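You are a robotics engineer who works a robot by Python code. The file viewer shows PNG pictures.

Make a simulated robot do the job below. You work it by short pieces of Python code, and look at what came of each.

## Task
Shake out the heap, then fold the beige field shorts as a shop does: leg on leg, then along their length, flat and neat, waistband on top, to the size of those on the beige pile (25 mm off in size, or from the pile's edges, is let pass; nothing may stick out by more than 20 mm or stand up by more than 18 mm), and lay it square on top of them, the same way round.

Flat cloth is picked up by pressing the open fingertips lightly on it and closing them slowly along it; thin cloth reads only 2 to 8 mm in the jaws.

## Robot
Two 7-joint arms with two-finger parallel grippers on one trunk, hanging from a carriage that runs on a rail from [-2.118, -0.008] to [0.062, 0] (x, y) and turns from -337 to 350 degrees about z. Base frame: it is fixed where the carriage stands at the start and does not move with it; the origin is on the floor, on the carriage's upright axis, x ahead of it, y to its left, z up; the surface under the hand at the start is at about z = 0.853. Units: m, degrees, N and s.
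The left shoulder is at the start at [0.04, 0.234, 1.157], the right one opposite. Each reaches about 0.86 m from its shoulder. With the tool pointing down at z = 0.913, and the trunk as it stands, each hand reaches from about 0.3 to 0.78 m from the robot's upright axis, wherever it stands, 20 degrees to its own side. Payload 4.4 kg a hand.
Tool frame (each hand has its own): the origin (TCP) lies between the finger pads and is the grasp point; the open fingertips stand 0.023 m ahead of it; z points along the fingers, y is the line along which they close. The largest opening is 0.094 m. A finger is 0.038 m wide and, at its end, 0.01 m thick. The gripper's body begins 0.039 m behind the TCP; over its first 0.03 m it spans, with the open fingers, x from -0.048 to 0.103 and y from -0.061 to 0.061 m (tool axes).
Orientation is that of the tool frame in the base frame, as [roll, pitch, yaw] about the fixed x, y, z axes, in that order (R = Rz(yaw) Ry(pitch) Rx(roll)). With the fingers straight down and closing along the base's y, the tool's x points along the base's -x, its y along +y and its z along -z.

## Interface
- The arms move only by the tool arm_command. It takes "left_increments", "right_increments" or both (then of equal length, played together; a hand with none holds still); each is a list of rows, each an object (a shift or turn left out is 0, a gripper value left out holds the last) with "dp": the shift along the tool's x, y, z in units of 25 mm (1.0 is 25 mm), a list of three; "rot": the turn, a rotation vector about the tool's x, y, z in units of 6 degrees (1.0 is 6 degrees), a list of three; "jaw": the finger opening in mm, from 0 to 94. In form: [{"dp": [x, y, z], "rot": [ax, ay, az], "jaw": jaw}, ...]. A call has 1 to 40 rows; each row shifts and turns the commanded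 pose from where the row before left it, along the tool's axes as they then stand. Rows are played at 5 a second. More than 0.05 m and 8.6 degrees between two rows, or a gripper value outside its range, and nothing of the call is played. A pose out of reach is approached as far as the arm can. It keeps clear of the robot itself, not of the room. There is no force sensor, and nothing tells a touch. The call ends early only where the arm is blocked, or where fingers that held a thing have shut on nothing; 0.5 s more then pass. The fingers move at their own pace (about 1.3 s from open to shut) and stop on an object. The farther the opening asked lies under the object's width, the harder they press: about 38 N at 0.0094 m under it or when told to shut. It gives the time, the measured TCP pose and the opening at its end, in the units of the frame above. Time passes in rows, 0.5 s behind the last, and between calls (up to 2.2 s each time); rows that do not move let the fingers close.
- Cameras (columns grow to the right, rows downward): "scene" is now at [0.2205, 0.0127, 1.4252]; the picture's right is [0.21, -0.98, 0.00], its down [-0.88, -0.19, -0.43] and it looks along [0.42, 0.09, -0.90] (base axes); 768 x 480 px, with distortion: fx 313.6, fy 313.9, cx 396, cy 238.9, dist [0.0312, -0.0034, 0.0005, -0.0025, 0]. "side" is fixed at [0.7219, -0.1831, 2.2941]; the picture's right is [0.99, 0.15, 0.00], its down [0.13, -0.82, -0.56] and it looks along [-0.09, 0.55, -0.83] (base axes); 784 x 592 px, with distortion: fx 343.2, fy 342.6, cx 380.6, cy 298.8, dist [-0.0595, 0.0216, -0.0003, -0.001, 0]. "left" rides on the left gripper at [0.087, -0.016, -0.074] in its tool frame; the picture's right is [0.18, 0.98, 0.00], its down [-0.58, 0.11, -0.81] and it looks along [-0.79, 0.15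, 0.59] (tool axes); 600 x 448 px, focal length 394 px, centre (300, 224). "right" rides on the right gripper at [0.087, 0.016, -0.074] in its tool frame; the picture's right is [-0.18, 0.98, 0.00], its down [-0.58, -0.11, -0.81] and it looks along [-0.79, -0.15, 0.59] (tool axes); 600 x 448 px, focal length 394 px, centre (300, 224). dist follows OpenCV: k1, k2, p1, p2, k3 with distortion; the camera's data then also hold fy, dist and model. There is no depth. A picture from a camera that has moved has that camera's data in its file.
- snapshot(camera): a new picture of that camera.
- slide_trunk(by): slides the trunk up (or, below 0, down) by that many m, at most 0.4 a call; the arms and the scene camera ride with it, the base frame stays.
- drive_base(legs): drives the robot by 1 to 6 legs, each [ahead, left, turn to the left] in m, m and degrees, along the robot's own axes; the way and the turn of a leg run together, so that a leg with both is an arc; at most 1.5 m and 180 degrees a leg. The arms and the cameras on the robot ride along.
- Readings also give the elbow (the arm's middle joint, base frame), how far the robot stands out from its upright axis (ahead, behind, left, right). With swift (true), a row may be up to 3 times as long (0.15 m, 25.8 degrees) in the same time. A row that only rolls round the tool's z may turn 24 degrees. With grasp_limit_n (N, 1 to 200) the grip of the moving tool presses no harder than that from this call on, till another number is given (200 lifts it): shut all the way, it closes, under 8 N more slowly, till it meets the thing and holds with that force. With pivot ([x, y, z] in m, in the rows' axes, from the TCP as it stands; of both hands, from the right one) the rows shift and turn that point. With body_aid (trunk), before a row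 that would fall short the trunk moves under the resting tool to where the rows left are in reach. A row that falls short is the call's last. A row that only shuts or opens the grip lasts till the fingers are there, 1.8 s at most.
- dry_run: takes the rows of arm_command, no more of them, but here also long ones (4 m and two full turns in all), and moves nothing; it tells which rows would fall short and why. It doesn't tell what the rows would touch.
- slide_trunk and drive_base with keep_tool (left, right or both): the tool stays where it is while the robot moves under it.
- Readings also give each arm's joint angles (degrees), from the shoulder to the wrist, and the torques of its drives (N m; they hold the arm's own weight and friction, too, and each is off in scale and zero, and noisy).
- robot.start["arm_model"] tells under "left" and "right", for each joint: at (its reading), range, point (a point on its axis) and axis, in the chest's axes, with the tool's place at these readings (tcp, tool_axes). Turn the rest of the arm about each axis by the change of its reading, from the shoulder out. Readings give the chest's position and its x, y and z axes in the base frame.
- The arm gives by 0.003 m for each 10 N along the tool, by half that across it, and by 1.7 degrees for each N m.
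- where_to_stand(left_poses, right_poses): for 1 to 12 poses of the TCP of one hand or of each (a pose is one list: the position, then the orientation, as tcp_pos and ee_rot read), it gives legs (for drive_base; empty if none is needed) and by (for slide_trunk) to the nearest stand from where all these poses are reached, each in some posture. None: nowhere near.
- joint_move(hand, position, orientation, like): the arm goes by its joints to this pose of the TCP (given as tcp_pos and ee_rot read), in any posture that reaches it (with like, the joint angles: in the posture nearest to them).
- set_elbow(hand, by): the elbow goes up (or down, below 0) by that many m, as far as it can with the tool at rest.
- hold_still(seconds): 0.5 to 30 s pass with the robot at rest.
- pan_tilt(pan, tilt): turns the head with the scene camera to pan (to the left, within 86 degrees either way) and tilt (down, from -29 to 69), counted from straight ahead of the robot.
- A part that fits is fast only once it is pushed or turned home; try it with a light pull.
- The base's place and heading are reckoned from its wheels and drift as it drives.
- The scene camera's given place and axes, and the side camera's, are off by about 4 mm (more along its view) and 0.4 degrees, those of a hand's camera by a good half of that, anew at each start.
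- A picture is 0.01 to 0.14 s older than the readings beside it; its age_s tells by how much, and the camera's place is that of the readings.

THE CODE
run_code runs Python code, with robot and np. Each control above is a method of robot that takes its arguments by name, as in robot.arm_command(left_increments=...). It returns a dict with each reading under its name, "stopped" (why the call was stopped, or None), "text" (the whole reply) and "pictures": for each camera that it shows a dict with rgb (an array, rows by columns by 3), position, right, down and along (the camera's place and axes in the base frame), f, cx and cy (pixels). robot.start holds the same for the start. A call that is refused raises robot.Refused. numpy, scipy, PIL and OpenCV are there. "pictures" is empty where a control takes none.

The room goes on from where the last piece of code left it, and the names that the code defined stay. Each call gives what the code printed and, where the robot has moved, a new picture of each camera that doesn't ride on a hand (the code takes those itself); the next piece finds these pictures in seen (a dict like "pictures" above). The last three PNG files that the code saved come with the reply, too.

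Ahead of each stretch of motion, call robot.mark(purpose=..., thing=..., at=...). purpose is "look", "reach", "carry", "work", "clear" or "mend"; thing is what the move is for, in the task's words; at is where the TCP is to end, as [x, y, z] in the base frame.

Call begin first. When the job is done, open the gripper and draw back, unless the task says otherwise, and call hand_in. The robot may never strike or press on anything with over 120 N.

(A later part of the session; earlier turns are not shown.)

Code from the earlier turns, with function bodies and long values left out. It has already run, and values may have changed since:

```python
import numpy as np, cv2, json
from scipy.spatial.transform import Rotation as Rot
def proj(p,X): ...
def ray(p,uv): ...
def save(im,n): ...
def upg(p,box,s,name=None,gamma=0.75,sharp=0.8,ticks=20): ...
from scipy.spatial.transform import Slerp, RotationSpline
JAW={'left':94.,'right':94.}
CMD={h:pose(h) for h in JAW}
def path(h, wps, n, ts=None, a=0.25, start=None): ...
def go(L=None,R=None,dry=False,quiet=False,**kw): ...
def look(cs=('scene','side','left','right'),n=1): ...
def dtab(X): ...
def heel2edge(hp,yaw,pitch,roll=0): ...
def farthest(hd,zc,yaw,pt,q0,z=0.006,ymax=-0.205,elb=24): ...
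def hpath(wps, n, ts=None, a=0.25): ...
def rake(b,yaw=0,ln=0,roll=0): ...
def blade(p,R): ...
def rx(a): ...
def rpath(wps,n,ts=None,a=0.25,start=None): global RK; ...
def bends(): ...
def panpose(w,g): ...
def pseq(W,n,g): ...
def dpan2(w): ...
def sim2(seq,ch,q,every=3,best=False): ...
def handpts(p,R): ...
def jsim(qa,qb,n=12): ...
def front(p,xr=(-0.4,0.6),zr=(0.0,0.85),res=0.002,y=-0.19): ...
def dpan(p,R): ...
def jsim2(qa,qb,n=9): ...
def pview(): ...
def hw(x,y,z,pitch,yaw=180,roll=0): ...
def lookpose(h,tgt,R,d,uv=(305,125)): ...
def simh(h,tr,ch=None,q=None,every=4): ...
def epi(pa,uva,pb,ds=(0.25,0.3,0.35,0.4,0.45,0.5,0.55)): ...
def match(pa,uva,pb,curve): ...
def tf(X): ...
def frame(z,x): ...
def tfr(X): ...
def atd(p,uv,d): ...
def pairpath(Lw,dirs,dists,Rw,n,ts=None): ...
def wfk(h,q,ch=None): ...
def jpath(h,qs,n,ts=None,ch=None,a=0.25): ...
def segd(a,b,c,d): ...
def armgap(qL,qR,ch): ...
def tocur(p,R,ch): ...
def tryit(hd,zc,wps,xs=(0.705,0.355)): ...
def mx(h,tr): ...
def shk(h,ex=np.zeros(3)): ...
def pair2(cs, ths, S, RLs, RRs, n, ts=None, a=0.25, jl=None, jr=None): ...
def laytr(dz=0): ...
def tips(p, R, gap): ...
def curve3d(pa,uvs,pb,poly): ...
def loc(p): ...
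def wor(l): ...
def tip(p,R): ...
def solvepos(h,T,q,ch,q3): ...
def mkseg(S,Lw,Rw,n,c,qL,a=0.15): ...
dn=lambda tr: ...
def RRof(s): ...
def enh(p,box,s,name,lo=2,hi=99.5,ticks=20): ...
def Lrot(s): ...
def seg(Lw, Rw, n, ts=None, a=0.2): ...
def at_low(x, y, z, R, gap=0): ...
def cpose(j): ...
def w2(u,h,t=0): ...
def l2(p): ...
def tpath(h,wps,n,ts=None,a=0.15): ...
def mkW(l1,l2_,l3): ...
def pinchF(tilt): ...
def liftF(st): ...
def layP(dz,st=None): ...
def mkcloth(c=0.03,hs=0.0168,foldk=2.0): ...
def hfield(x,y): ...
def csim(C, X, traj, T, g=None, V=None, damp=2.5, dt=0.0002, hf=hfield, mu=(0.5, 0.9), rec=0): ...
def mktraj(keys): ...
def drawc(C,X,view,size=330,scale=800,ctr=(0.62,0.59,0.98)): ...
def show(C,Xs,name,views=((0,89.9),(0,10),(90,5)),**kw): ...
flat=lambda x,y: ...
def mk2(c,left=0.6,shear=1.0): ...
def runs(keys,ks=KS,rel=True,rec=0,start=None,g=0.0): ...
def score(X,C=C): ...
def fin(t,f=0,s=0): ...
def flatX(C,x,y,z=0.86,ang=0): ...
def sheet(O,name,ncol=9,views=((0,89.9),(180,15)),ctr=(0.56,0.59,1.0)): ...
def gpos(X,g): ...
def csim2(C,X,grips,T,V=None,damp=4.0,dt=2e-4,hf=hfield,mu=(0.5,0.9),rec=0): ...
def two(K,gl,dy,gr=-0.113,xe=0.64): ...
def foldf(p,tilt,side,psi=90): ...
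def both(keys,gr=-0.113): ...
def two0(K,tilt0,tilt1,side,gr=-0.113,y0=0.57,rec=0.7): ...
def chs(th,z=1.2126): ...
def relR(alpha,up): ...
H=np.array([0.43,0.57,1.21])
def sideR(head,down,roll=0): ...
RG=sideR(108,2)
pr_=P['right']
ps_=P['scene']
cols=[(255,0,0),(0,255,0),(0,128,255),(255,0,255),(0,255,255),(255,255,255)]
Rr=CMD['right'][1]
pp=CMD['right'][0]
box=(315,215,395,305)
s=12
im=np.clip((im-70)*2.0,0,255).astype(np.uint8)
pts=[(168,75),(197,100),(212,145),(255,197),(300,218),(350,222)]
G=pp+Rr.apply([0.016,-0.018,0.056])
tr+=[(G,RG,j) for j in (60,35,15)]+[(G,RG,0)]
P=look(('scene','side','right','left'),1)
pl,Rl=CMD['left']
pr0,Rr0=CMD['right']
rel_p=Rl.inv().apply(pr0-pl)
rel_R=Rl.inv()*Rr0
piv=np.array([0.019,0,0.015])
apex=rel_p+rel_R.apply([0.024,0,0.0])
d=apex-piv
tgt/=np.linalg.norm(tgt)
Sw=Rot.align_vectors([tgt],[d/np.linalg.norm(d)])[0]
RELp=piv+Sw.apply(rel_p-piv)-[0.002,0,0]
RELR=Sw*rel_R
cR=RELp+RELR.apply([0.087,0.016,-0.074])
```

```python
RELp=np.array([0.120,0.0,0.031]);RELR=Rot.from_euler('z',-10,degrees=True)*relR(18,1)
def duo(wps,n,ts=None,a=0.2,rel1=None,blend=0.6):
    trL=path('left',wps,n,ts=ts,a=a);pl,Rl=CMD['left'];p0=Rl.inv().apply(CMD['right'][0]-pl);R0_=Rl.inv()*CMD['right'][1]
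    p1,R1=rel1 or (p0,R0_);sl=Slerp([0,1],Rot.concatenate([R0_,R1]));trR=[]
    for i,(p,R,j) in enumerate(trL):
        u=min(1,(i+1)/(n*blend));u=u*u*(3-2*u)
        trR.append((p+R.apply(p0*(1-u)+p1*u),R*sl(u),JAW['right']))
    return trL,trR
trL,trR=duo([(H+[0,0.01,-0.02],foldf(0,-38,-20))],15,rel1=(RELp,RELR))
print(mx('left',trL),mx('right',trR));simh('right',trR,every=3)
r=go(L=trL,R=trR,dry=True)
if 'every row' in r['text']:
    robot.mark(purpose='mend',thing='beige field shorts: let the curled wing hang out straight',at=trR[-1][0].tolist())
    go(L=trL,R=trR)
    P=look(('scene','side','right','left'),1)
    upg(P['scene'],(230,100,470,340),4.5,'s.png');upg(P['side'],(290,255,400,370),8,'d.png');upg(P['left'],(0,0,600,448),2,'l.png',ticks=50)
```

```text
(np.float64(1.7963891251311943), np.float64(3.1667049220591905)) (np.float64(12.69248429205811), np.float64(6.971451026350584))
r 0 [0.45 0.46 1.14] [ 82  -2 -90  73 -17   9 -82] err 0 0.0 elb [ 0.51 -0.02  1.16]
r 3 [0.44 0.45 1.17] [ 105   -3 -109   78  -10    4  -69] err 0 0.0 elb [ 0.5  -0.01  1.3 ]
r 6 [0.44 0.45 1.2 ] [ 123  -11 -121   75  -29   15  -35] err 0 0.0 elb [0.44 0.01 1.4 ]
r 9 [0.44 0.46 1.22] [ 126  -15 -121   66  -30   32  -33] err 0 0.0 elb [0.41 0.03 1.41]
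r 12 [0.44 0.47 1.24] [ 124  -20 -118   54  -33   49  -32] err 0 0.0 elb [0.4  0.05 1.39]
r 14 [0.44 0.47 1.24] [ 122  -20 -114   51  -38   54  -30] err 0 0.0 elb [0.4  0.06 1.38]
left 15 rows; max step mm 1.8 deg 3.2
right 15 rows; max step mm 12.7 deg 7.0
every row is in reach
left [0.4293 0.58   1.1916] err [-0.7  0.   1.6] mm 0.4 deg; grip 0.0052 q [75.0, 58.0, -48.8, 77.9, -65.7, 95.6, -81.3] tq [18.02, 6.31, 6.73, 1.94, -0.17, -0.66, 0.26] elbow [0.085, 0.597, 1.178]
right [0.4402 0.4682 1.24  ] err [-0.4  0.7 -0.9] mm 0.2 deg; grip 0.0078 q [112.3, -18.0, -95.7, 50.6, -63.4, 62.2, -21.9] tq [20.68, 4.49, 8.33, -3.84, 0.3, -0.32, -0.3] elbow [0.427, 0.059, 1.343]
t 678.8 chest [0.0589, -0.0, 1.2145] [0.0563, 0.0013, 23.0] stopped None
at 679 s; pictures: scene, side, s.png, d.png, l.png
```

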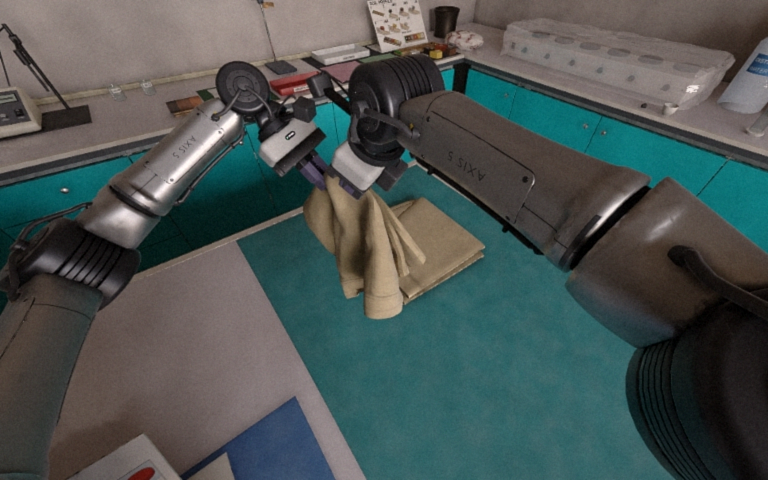

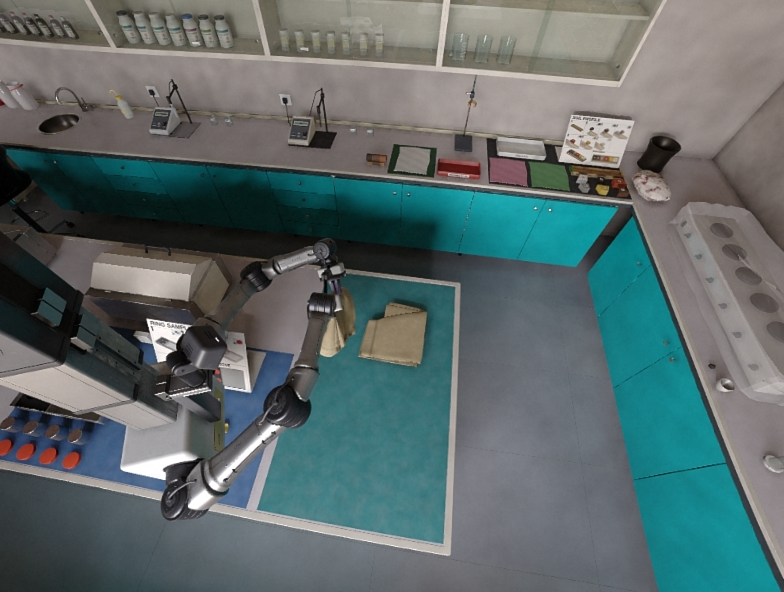

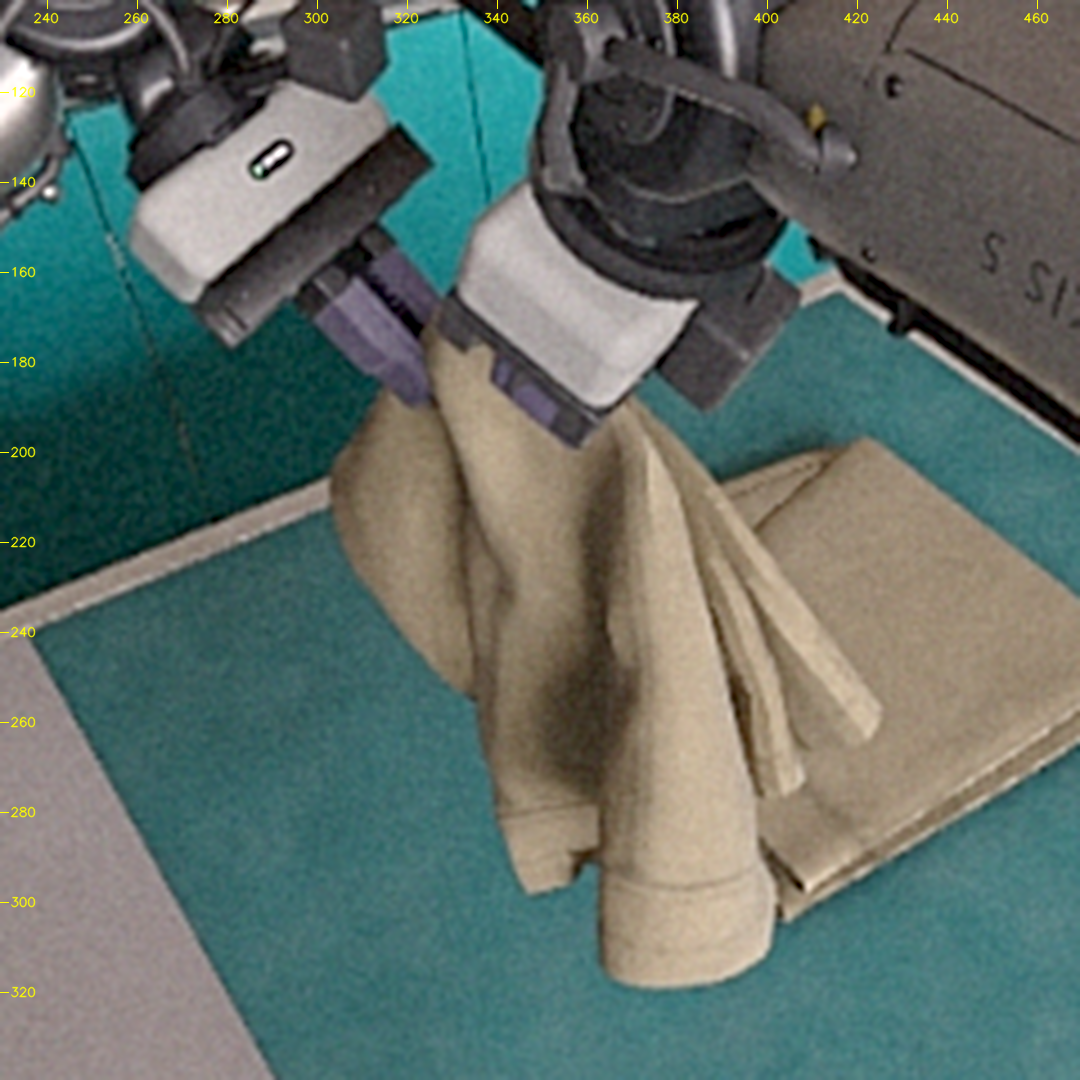

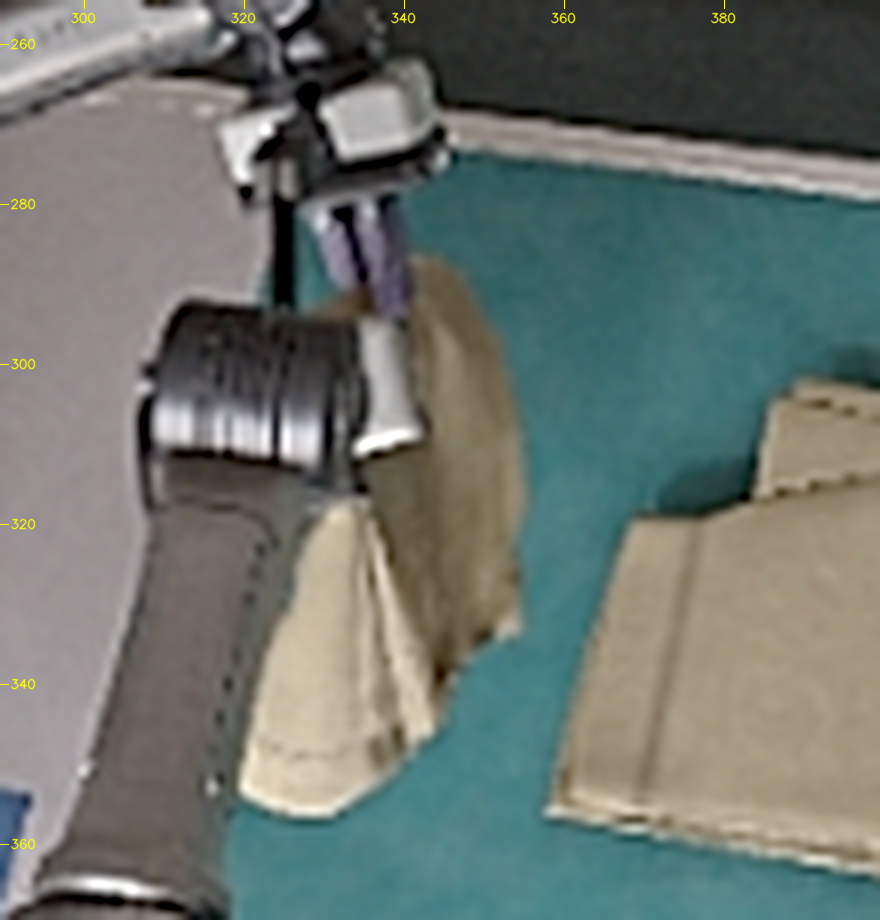

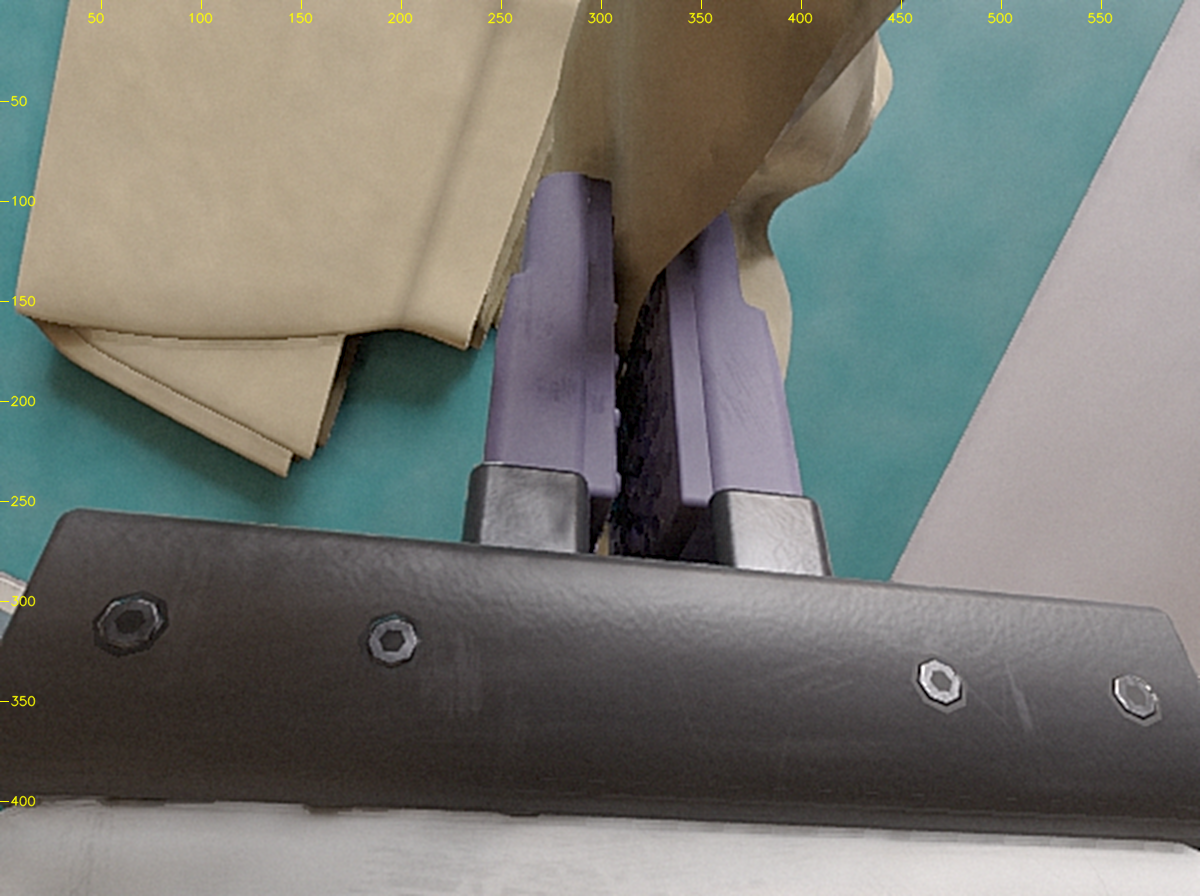

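```python
P=look(('scene','side','right','left'),2)
enh(P['scene'],(290,160,440,330),6,'s.png',ticks=10);enh(P['side'],(308,270,368,365),11,'d.png',ticks=10);upg(P['right'],(0,0,600,448),2,'l.png',ticks=50)
```

```text
at 679 s; pictures: s.png, d.png, l.png
```

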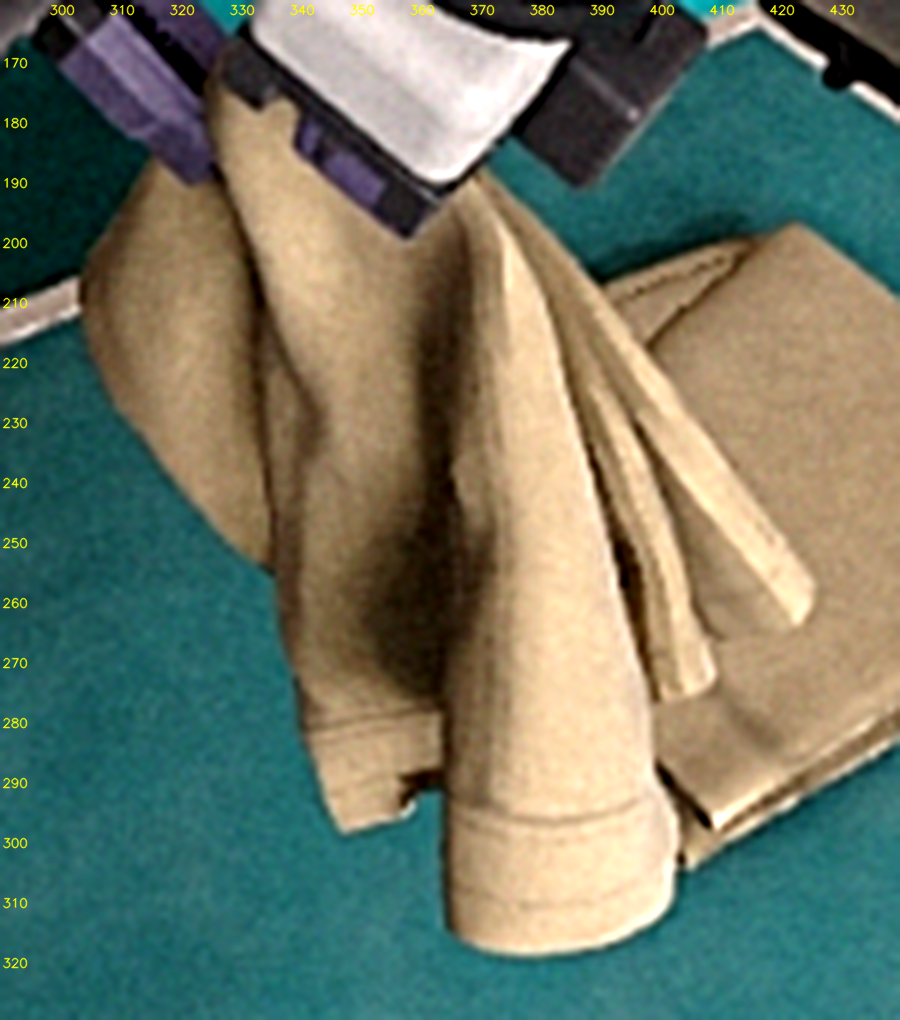

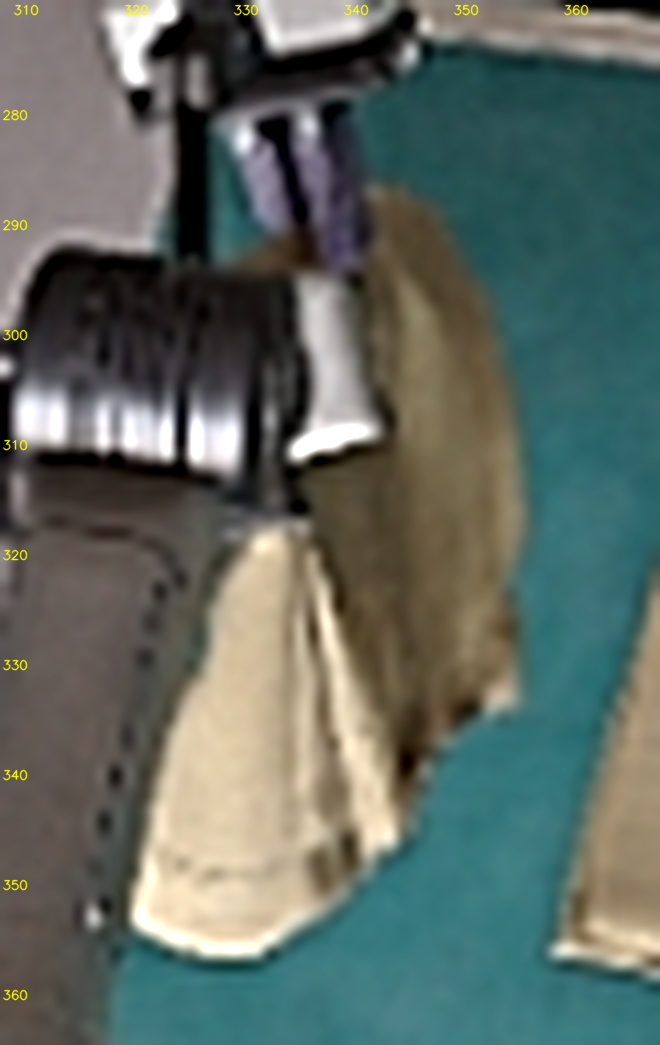

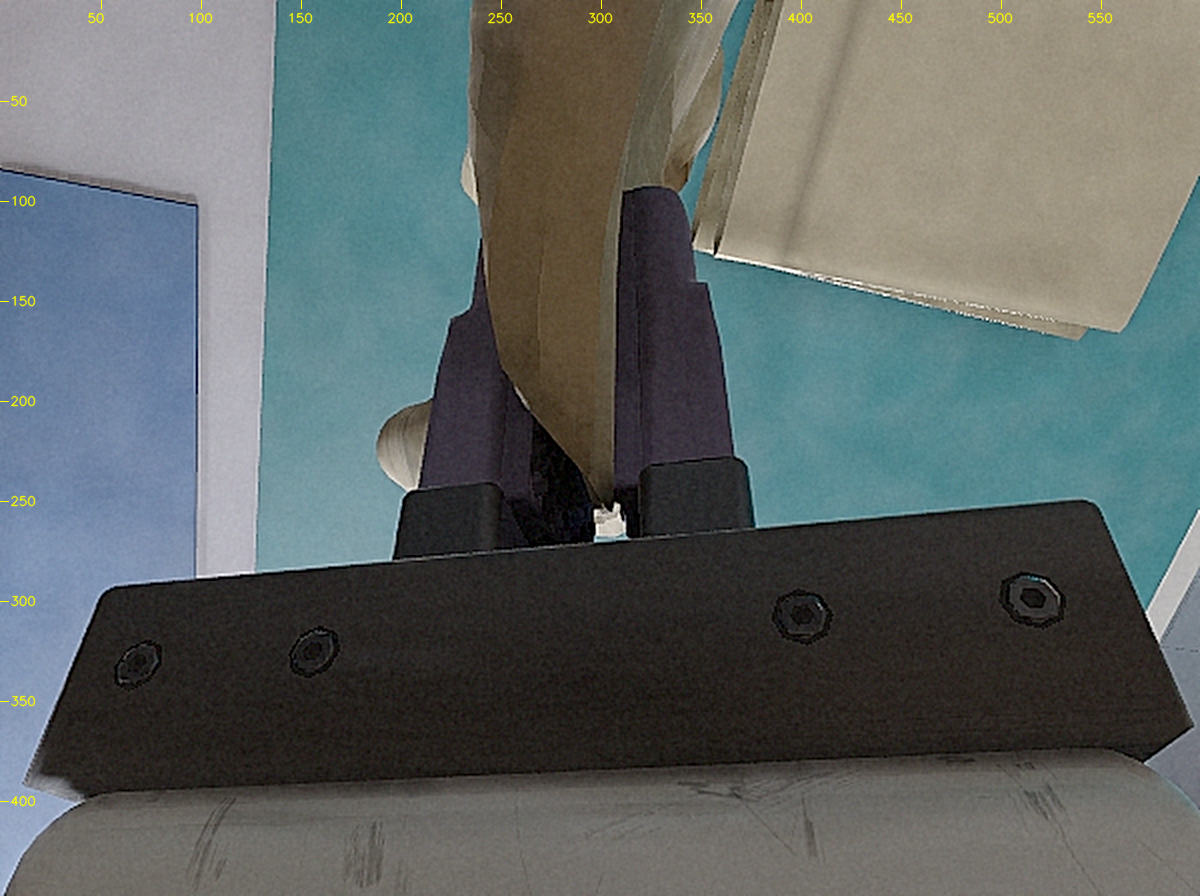

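```python
pl,Rl=CMD['left']
R1=foldf(0,-48,-12);p1=np.array([0.428,0.628,1.132])
tr=[(pl,Rl,60)]+path('left',[(p1,R1,80)],7,start=(pl,Rl,60))
print(mx('left',tr));simh('left',tr,every=7)
r=go(L=tr,dry=True)
if 'every row' in r['text']:
    robot.mark(purpose='reach',thing='beige field shorts: outer end of the fold',at=[0.43,0.6,1.105])
    go(L=tr)
    P=look(('scene','side','right','left'),1)
    upg(P['scene'],(230,100,470,340),4.5,'s.png');upg(P['side'],(290,255,400,370),8,'d.png');upg(P['left'],(0,0,600,448),2,'l.png',ticks=50)
```

```text
(np.float64(14.345272673343132), np.float64(2.4380759083964056))
l 0 [0.43 0.58 1.19] [ 75  58 -49  78 -66  96 -81] err 0 0.0 elb [0.09 0.6  1.18]
l 7 [0.43 0.63 1.13] [ 77  54 -59  57 -57 104 -96] err 0 0.0 elb [0.11 0.59 1.18]
left 8 rows; max step mm 14.3 deg 2.4
every row is in reach
left [0.4277 0.6277 1.1322] err [-0.3 -0.3  0.2] mm 0.4 deg; grip 0.0794 q [73.4, 52.2, -50.4, 56.7, -62.0, 107.2, -94.3] tq [22.4, 5.89, 5.79, 3.6, 0.8, -0.16, 0.16] elbow [0.12, 0.586, 1.162]
right [0.4406 0.4678 1.241 ] err [-0.   0.3  0.1] mm 0.2 deg; grip 0.0078 q [112.3, -18.0, -95.6, 50.5, -63.3, 62.4, -21.9] tq [19.37, 4.38, 7.11, -3.52, -0.07, -0.38, -0.27] elbow [0.427, 0.059, 1.343]
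t 682.0 chest [0.0589, 0.0001, 1.2145] [0.0563, 0.0013, 23.0] stopped None
at 684 s; pictures: scene, side, s.png, d.png, l.png
```

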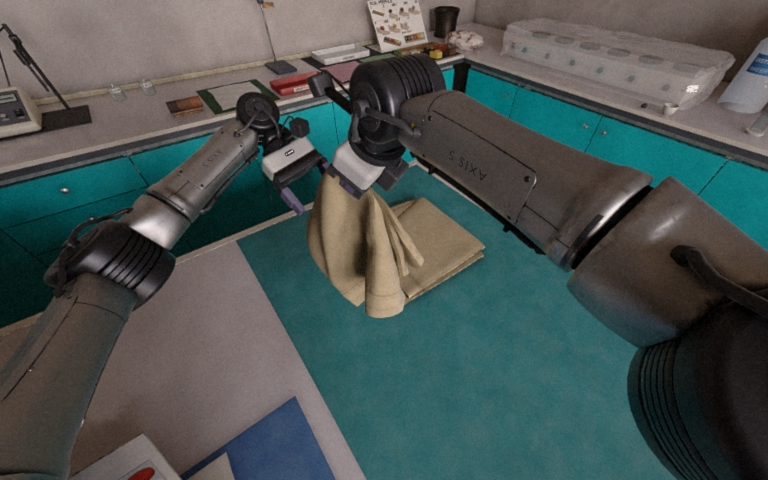

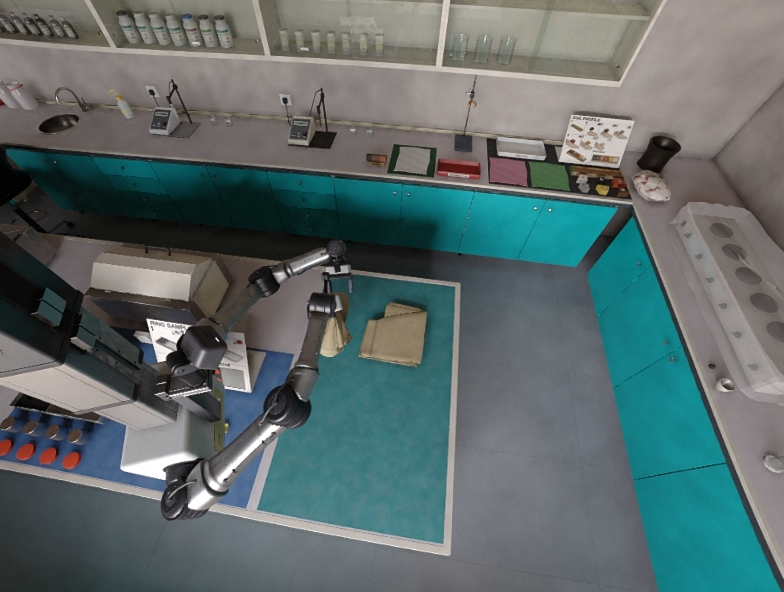

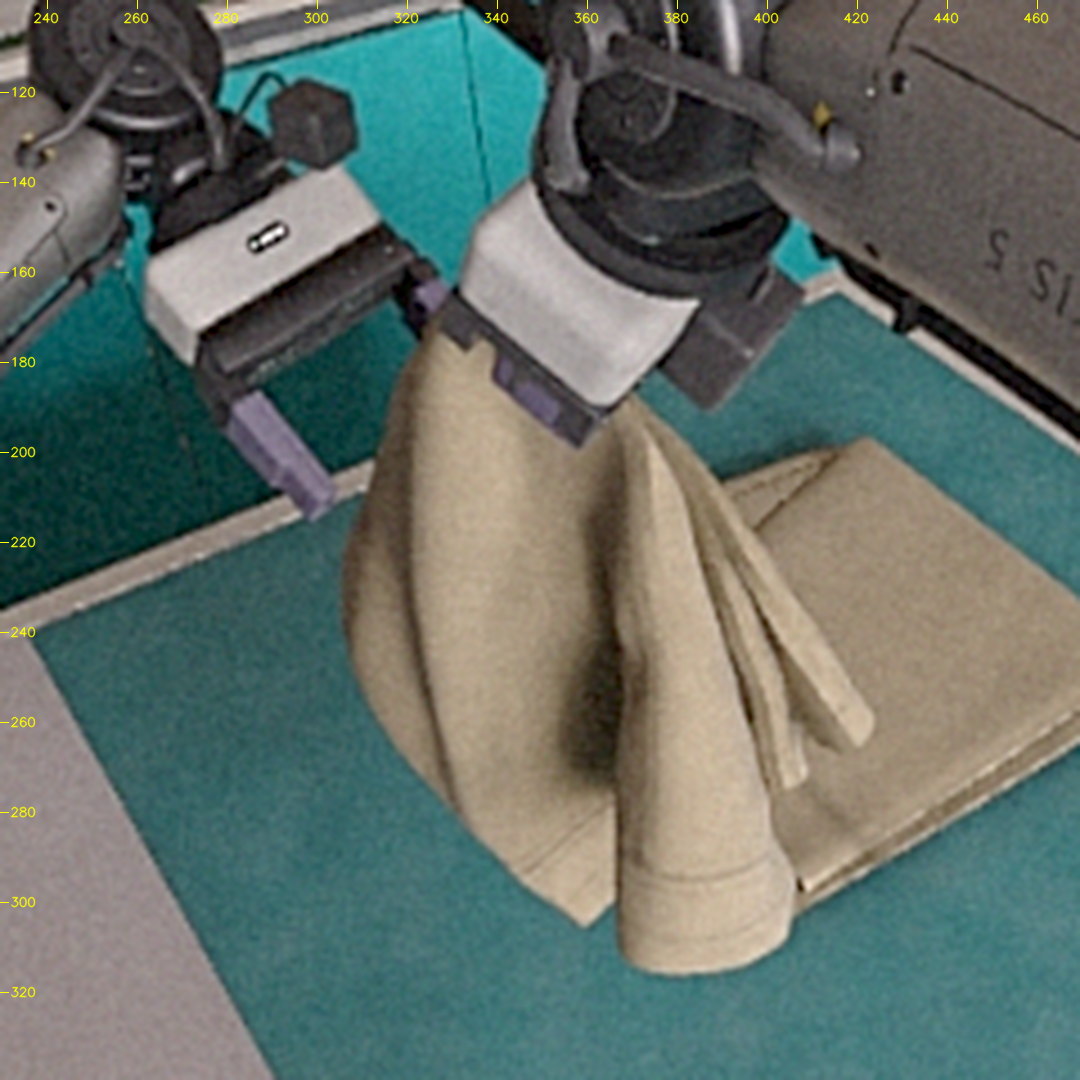

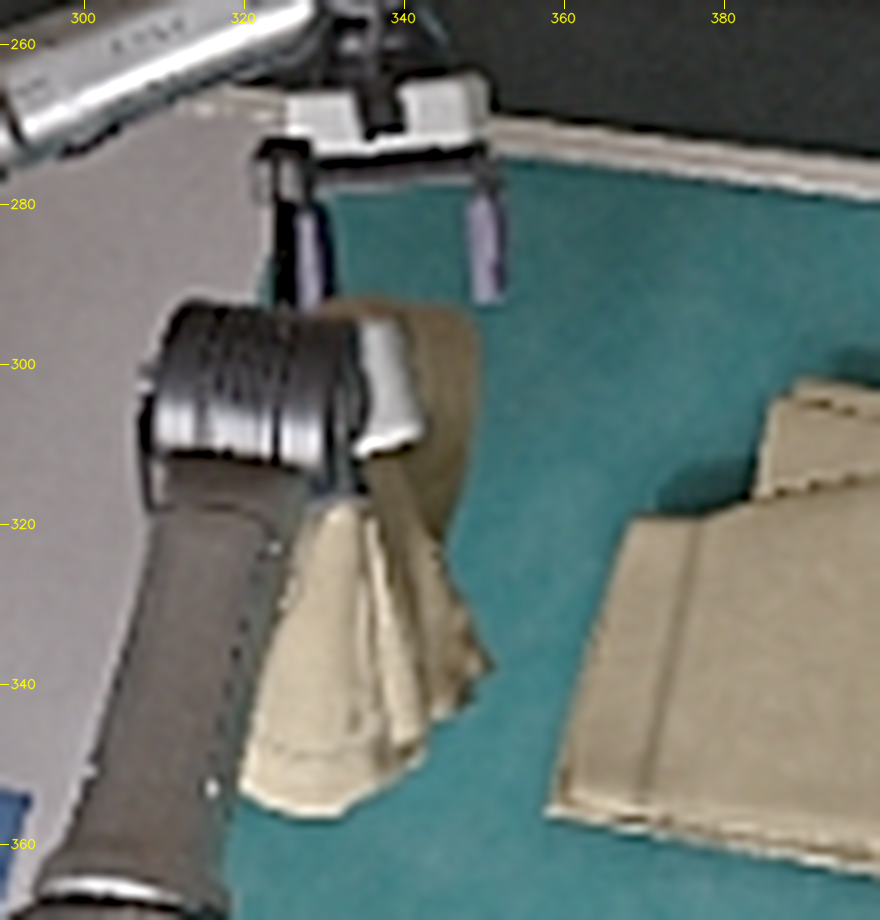

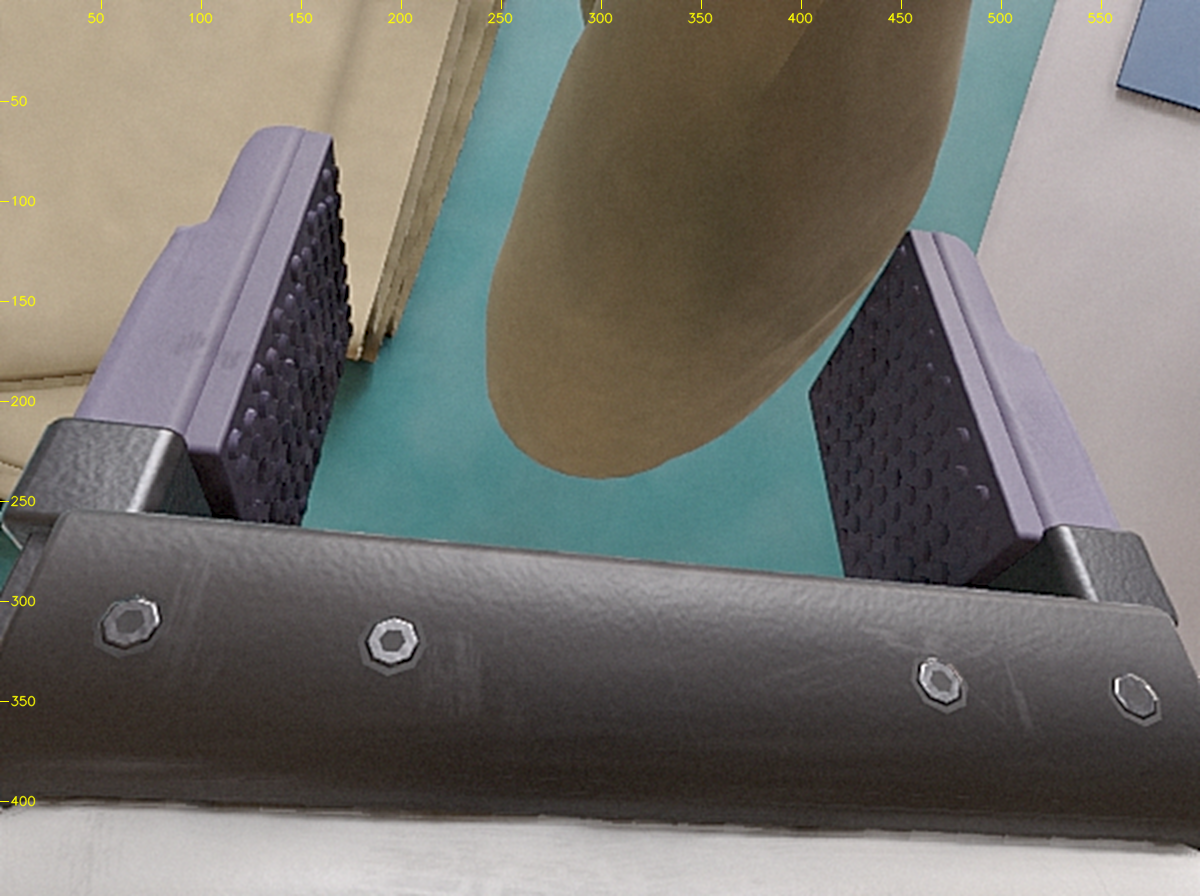

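```python
P=look(('scene','side','left'),3);pl_=P['left'];ps_=P['scene'];pd_=P['side']
def epi(pa_,pts,pb_,box,s,name,ds,gain=1.6,off=50):
    im=upg(pb_,box,s,None,ticks=10,gamma=1.0).astype(np.float32);im=np.ascontiguousarray(np.clip((im-off)*gain,0,255).astype(np.uint8))
    for uv,c in zip(pts,cols):
        v=ray(pa_,uv)[0]
        for d in ds:
            q=proj(pb_,pa_['position']+d*v)[0];a=(int((q[0]-box[0]+.5)*s),int((q[1]-box[1]+.5)*s))
            cv2.circle(im,a,2,c,-1)
            if round(d*100)%4==0: cv2.putText(im,'%d'%round(d*100),(a[0]+4,a[1]),0,0.4,c,1)
    save(im,name)
pts=[(245,170),(300,238),(380,205),(462,100),(484,5),(288,20)]
epi(pl_,pts,ps_,(280,160,400,320),7,'s.png',np.arange(0.12,0.36,0.01))
epi(pl_,pts,pd_,(310,275,365,350),14,'d.png',np.arange(0.12,0.36,0.01))
upg(pl_,(220,0,520,260),3.5,'l.png',gamma=0.6)
print(np.round(pl_['position'],3),tip(*CMD['right']))
```

```text
[0.429 0.628 1.245] [0.43946414 0.47956783 1.22137501]
at 684 s; pictures: s.png, d.png, l.png
```

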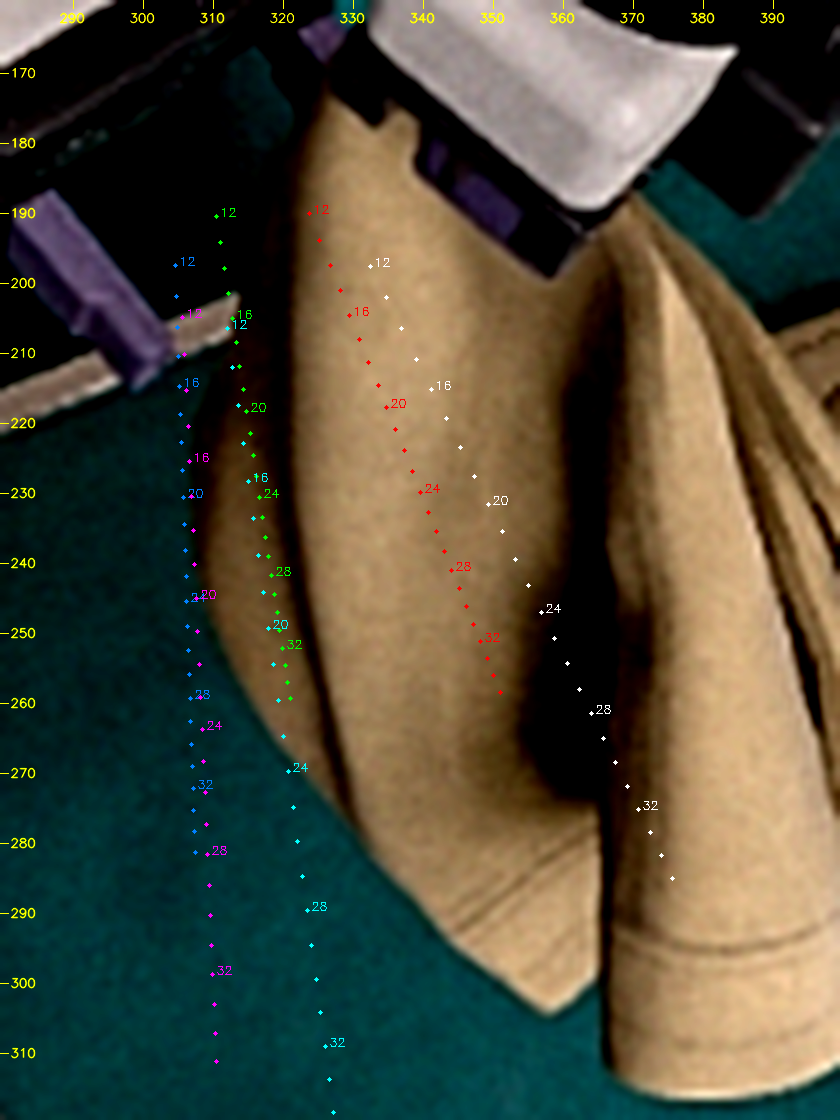

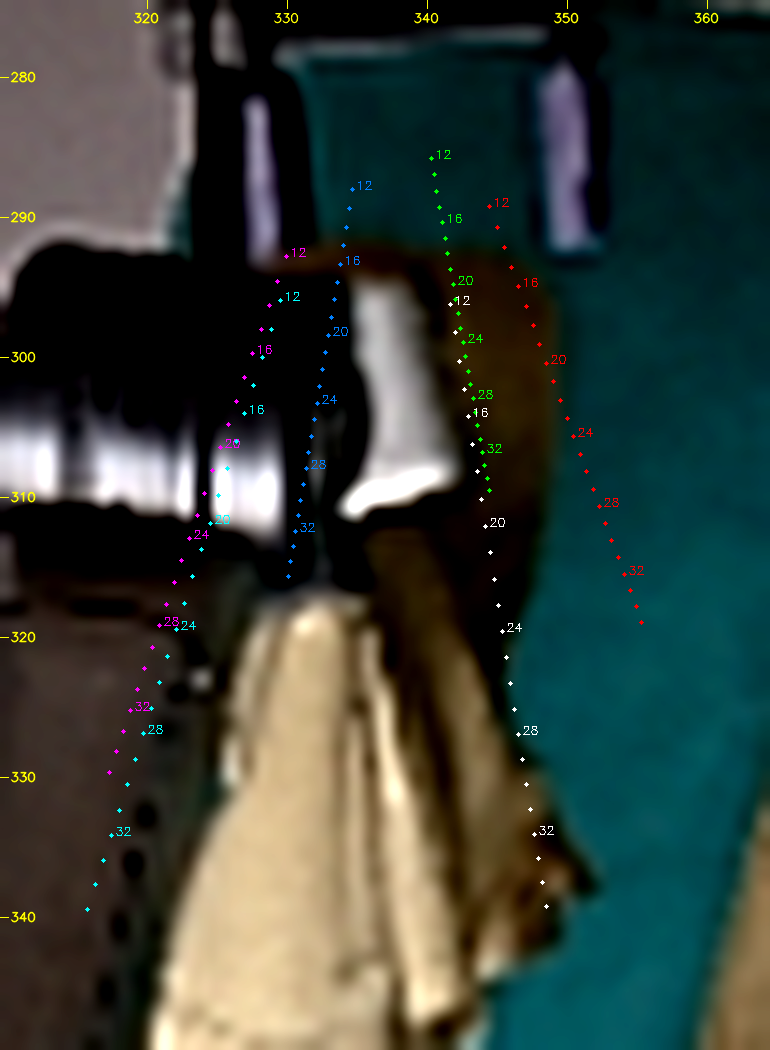

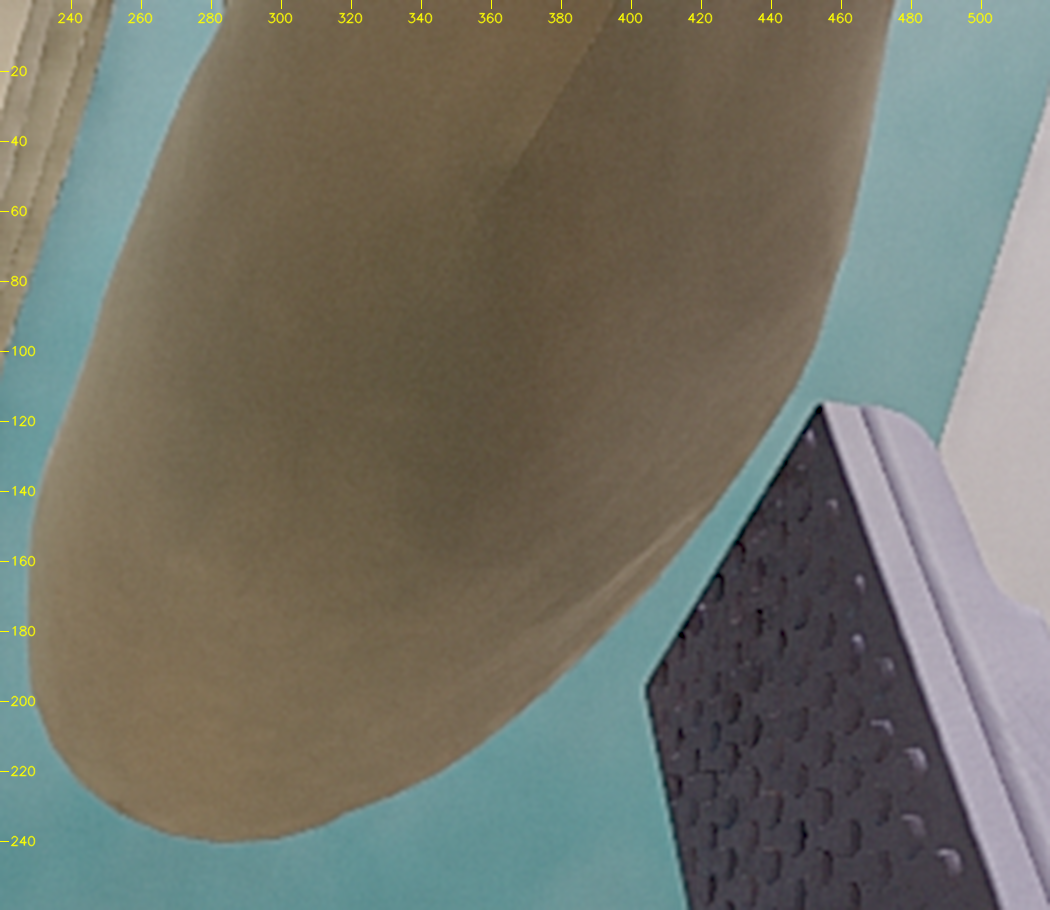

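```python
A0=tip(*CMD['right'])-CMD['right'][1].apply([0,0,0.012])
def atdist(p,uv,c,r,far=True):
    v=ray(p,uv)[0];o=p['position']-c;b=o@v;D=b*b-(o@o-r*r)
    return p['position']+v*(-b+(1 if far else -1)*np.sqrt(max(D,0)))
pt=lambda p,uv,d:p['position']+d*ray(p,uv)[0]
rim=[atdist(ps_,(358,304),A0,0.29),atdist(ps_,(345,294),A0,0.262),atdist(ps_,(331,282),A0,0.245),pt(pl_,(474,5),0.24),pt(pl_,(452,100),0.197),pt(pl_,(380,188),0.195),pt(pl_,(290,238),0.195),pt(pl_,(230,190),0.215),atdist(pd_,(351,337),A0,0.333)]
s=0
for i,X in enumerate(rim):
    if i: s+=np.linalg.norm(X-rim[i-1])
    print(np.round(X,3),'r %.3f s %.3f'%(np.linalg.norm(X-A0),s),np.round(proj(ps_,X)[0]),np.round(proj(pd_,X)[0]),np.round(proj(pl_,X)[0]))
P2=look(('scene','side','left'),1)
save(np.hstack([upg(P2['left'],(120,0,520,260),2,None,gamma=0.6),upg(pl_,(120,0,520,260),2,None,gamma=0.6)]),'l.png')
```

```text
[0.41  0.468 0.943] r 0.290 s 0.000 [358. 304.] [332. 341.] [384. -11.]
[0.393 0.486 0.974] r 0.262 s 0.039 [345. 294.] [329. 334.] [411.  -1.]
[0.379 0.512 0.997] r 0.245 s 0.077 [331. 282.] [326. 326.] [431.  30.]
[0.371 0.515 1.041] r 0.207 s 0.122 [323. 269.] [323. 320.] [474.   5.]
[0.374 0.57  1.065] r 0.204 s 0.181 [309. 243.] [326. 306.] [452. 100.]
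[0.392 0.615 1.054] r 0.233 s 0.231 [308. 230.] [333. 299.] [380. 188.]
[0.427 0.651 1.051] r 0.254 s 0.281 [316. 216.] [343. 294.] [290. 238.]
[0.465 0.637 1.033] r 0.258 s 0.325 [336. 218.] [351. 300.] [230. 190.]
[0.48  0.522 0.905] r 0.333 s 0.498 [373. 282.] [351. 337.] [275.  53.]
at 684 s; pictures: l.png
```

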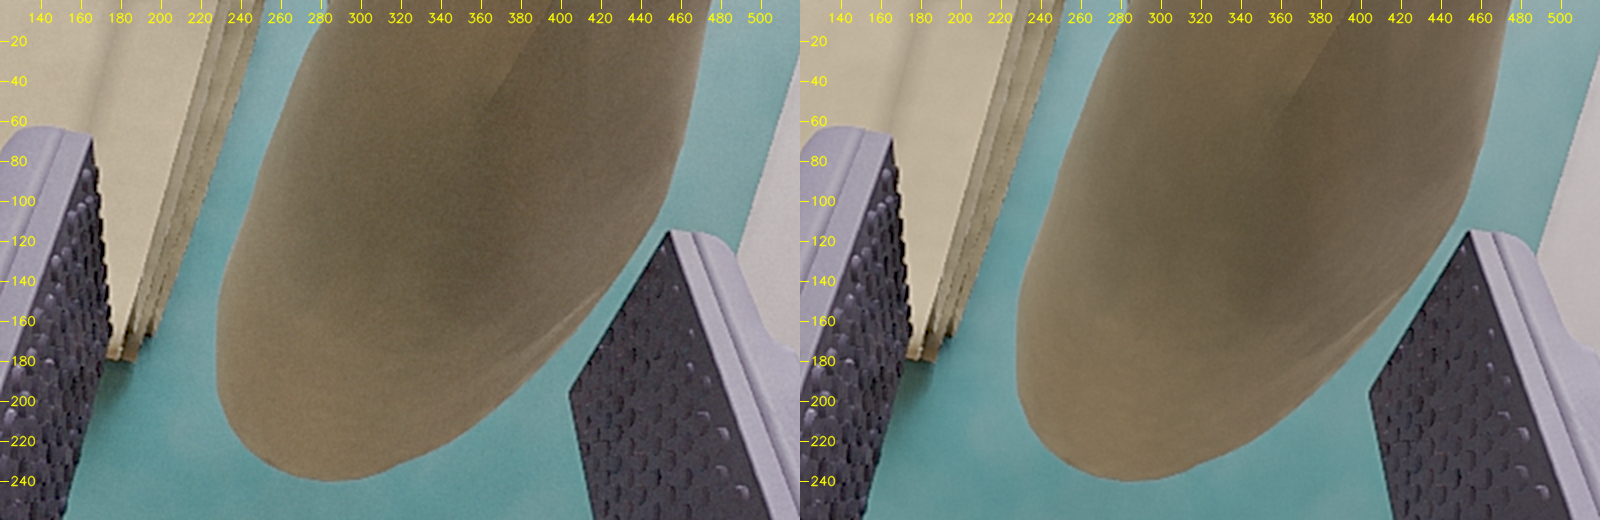

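```python
pl,Rl=CMD['left']
R2=foldf(0,-47,-8);p2=pl+Rl.apply([0,0,0.033])+[-0.003,0,0];print(p2,tip(p2,R2))
tr=path('left',[(p2,R2,88)],4)+[(p2,R2,j) for j in (65,42,20,0)]
robot.mark(purpose='reach',thing='beige field shorts: outer end of the fold',at=p2.tolist())
go(L=tr)
P=look(('scene','side','right','left'),1)
upg(P['scene'],(230,100,470,340),4.5,'s.png');upg(P['side'],(290,255,400,370),8,'d.png');upg(P['left'],(0,0,600,448),2,'l.png',ticks=50)
```

```text
[0.43186109 0.60401212 1.11040122] [0.43506207 0.58735469 1.09486791]
left [0.4309 0.604  1.1107] err [-1.  -0.   0.3] mm 0.1 deg; grip 0.0125 q [71.0, 52.0, -51.4, 61.4, -62.7, 106.3, -93.0] tq [21.93, 6.88, 6.9, 3.29, 0.81, -0.2, 0.15] elbow [0.119, 0.584, 1.152]
right [0.4406 0.4678 1.241 ] err [-0.   0.3  0.1] mm 0.3 deg; grip 0.0078 q [112.3, -18.0, -95.6, 50.5, -63.3, 62.4, -21.9] tq [19.56, 4.78, 7.3, -3.61, -0.08, -0.35, -0.23] elbow [0.427, 0.059, 1.343]
t 693.4 chest [0.0589, 0.0001, 1.2145] [0.0563, 0.0013, 23.0] stopped None
at 694 s; pictures: scene, side, s.png, d.png, l.png
```

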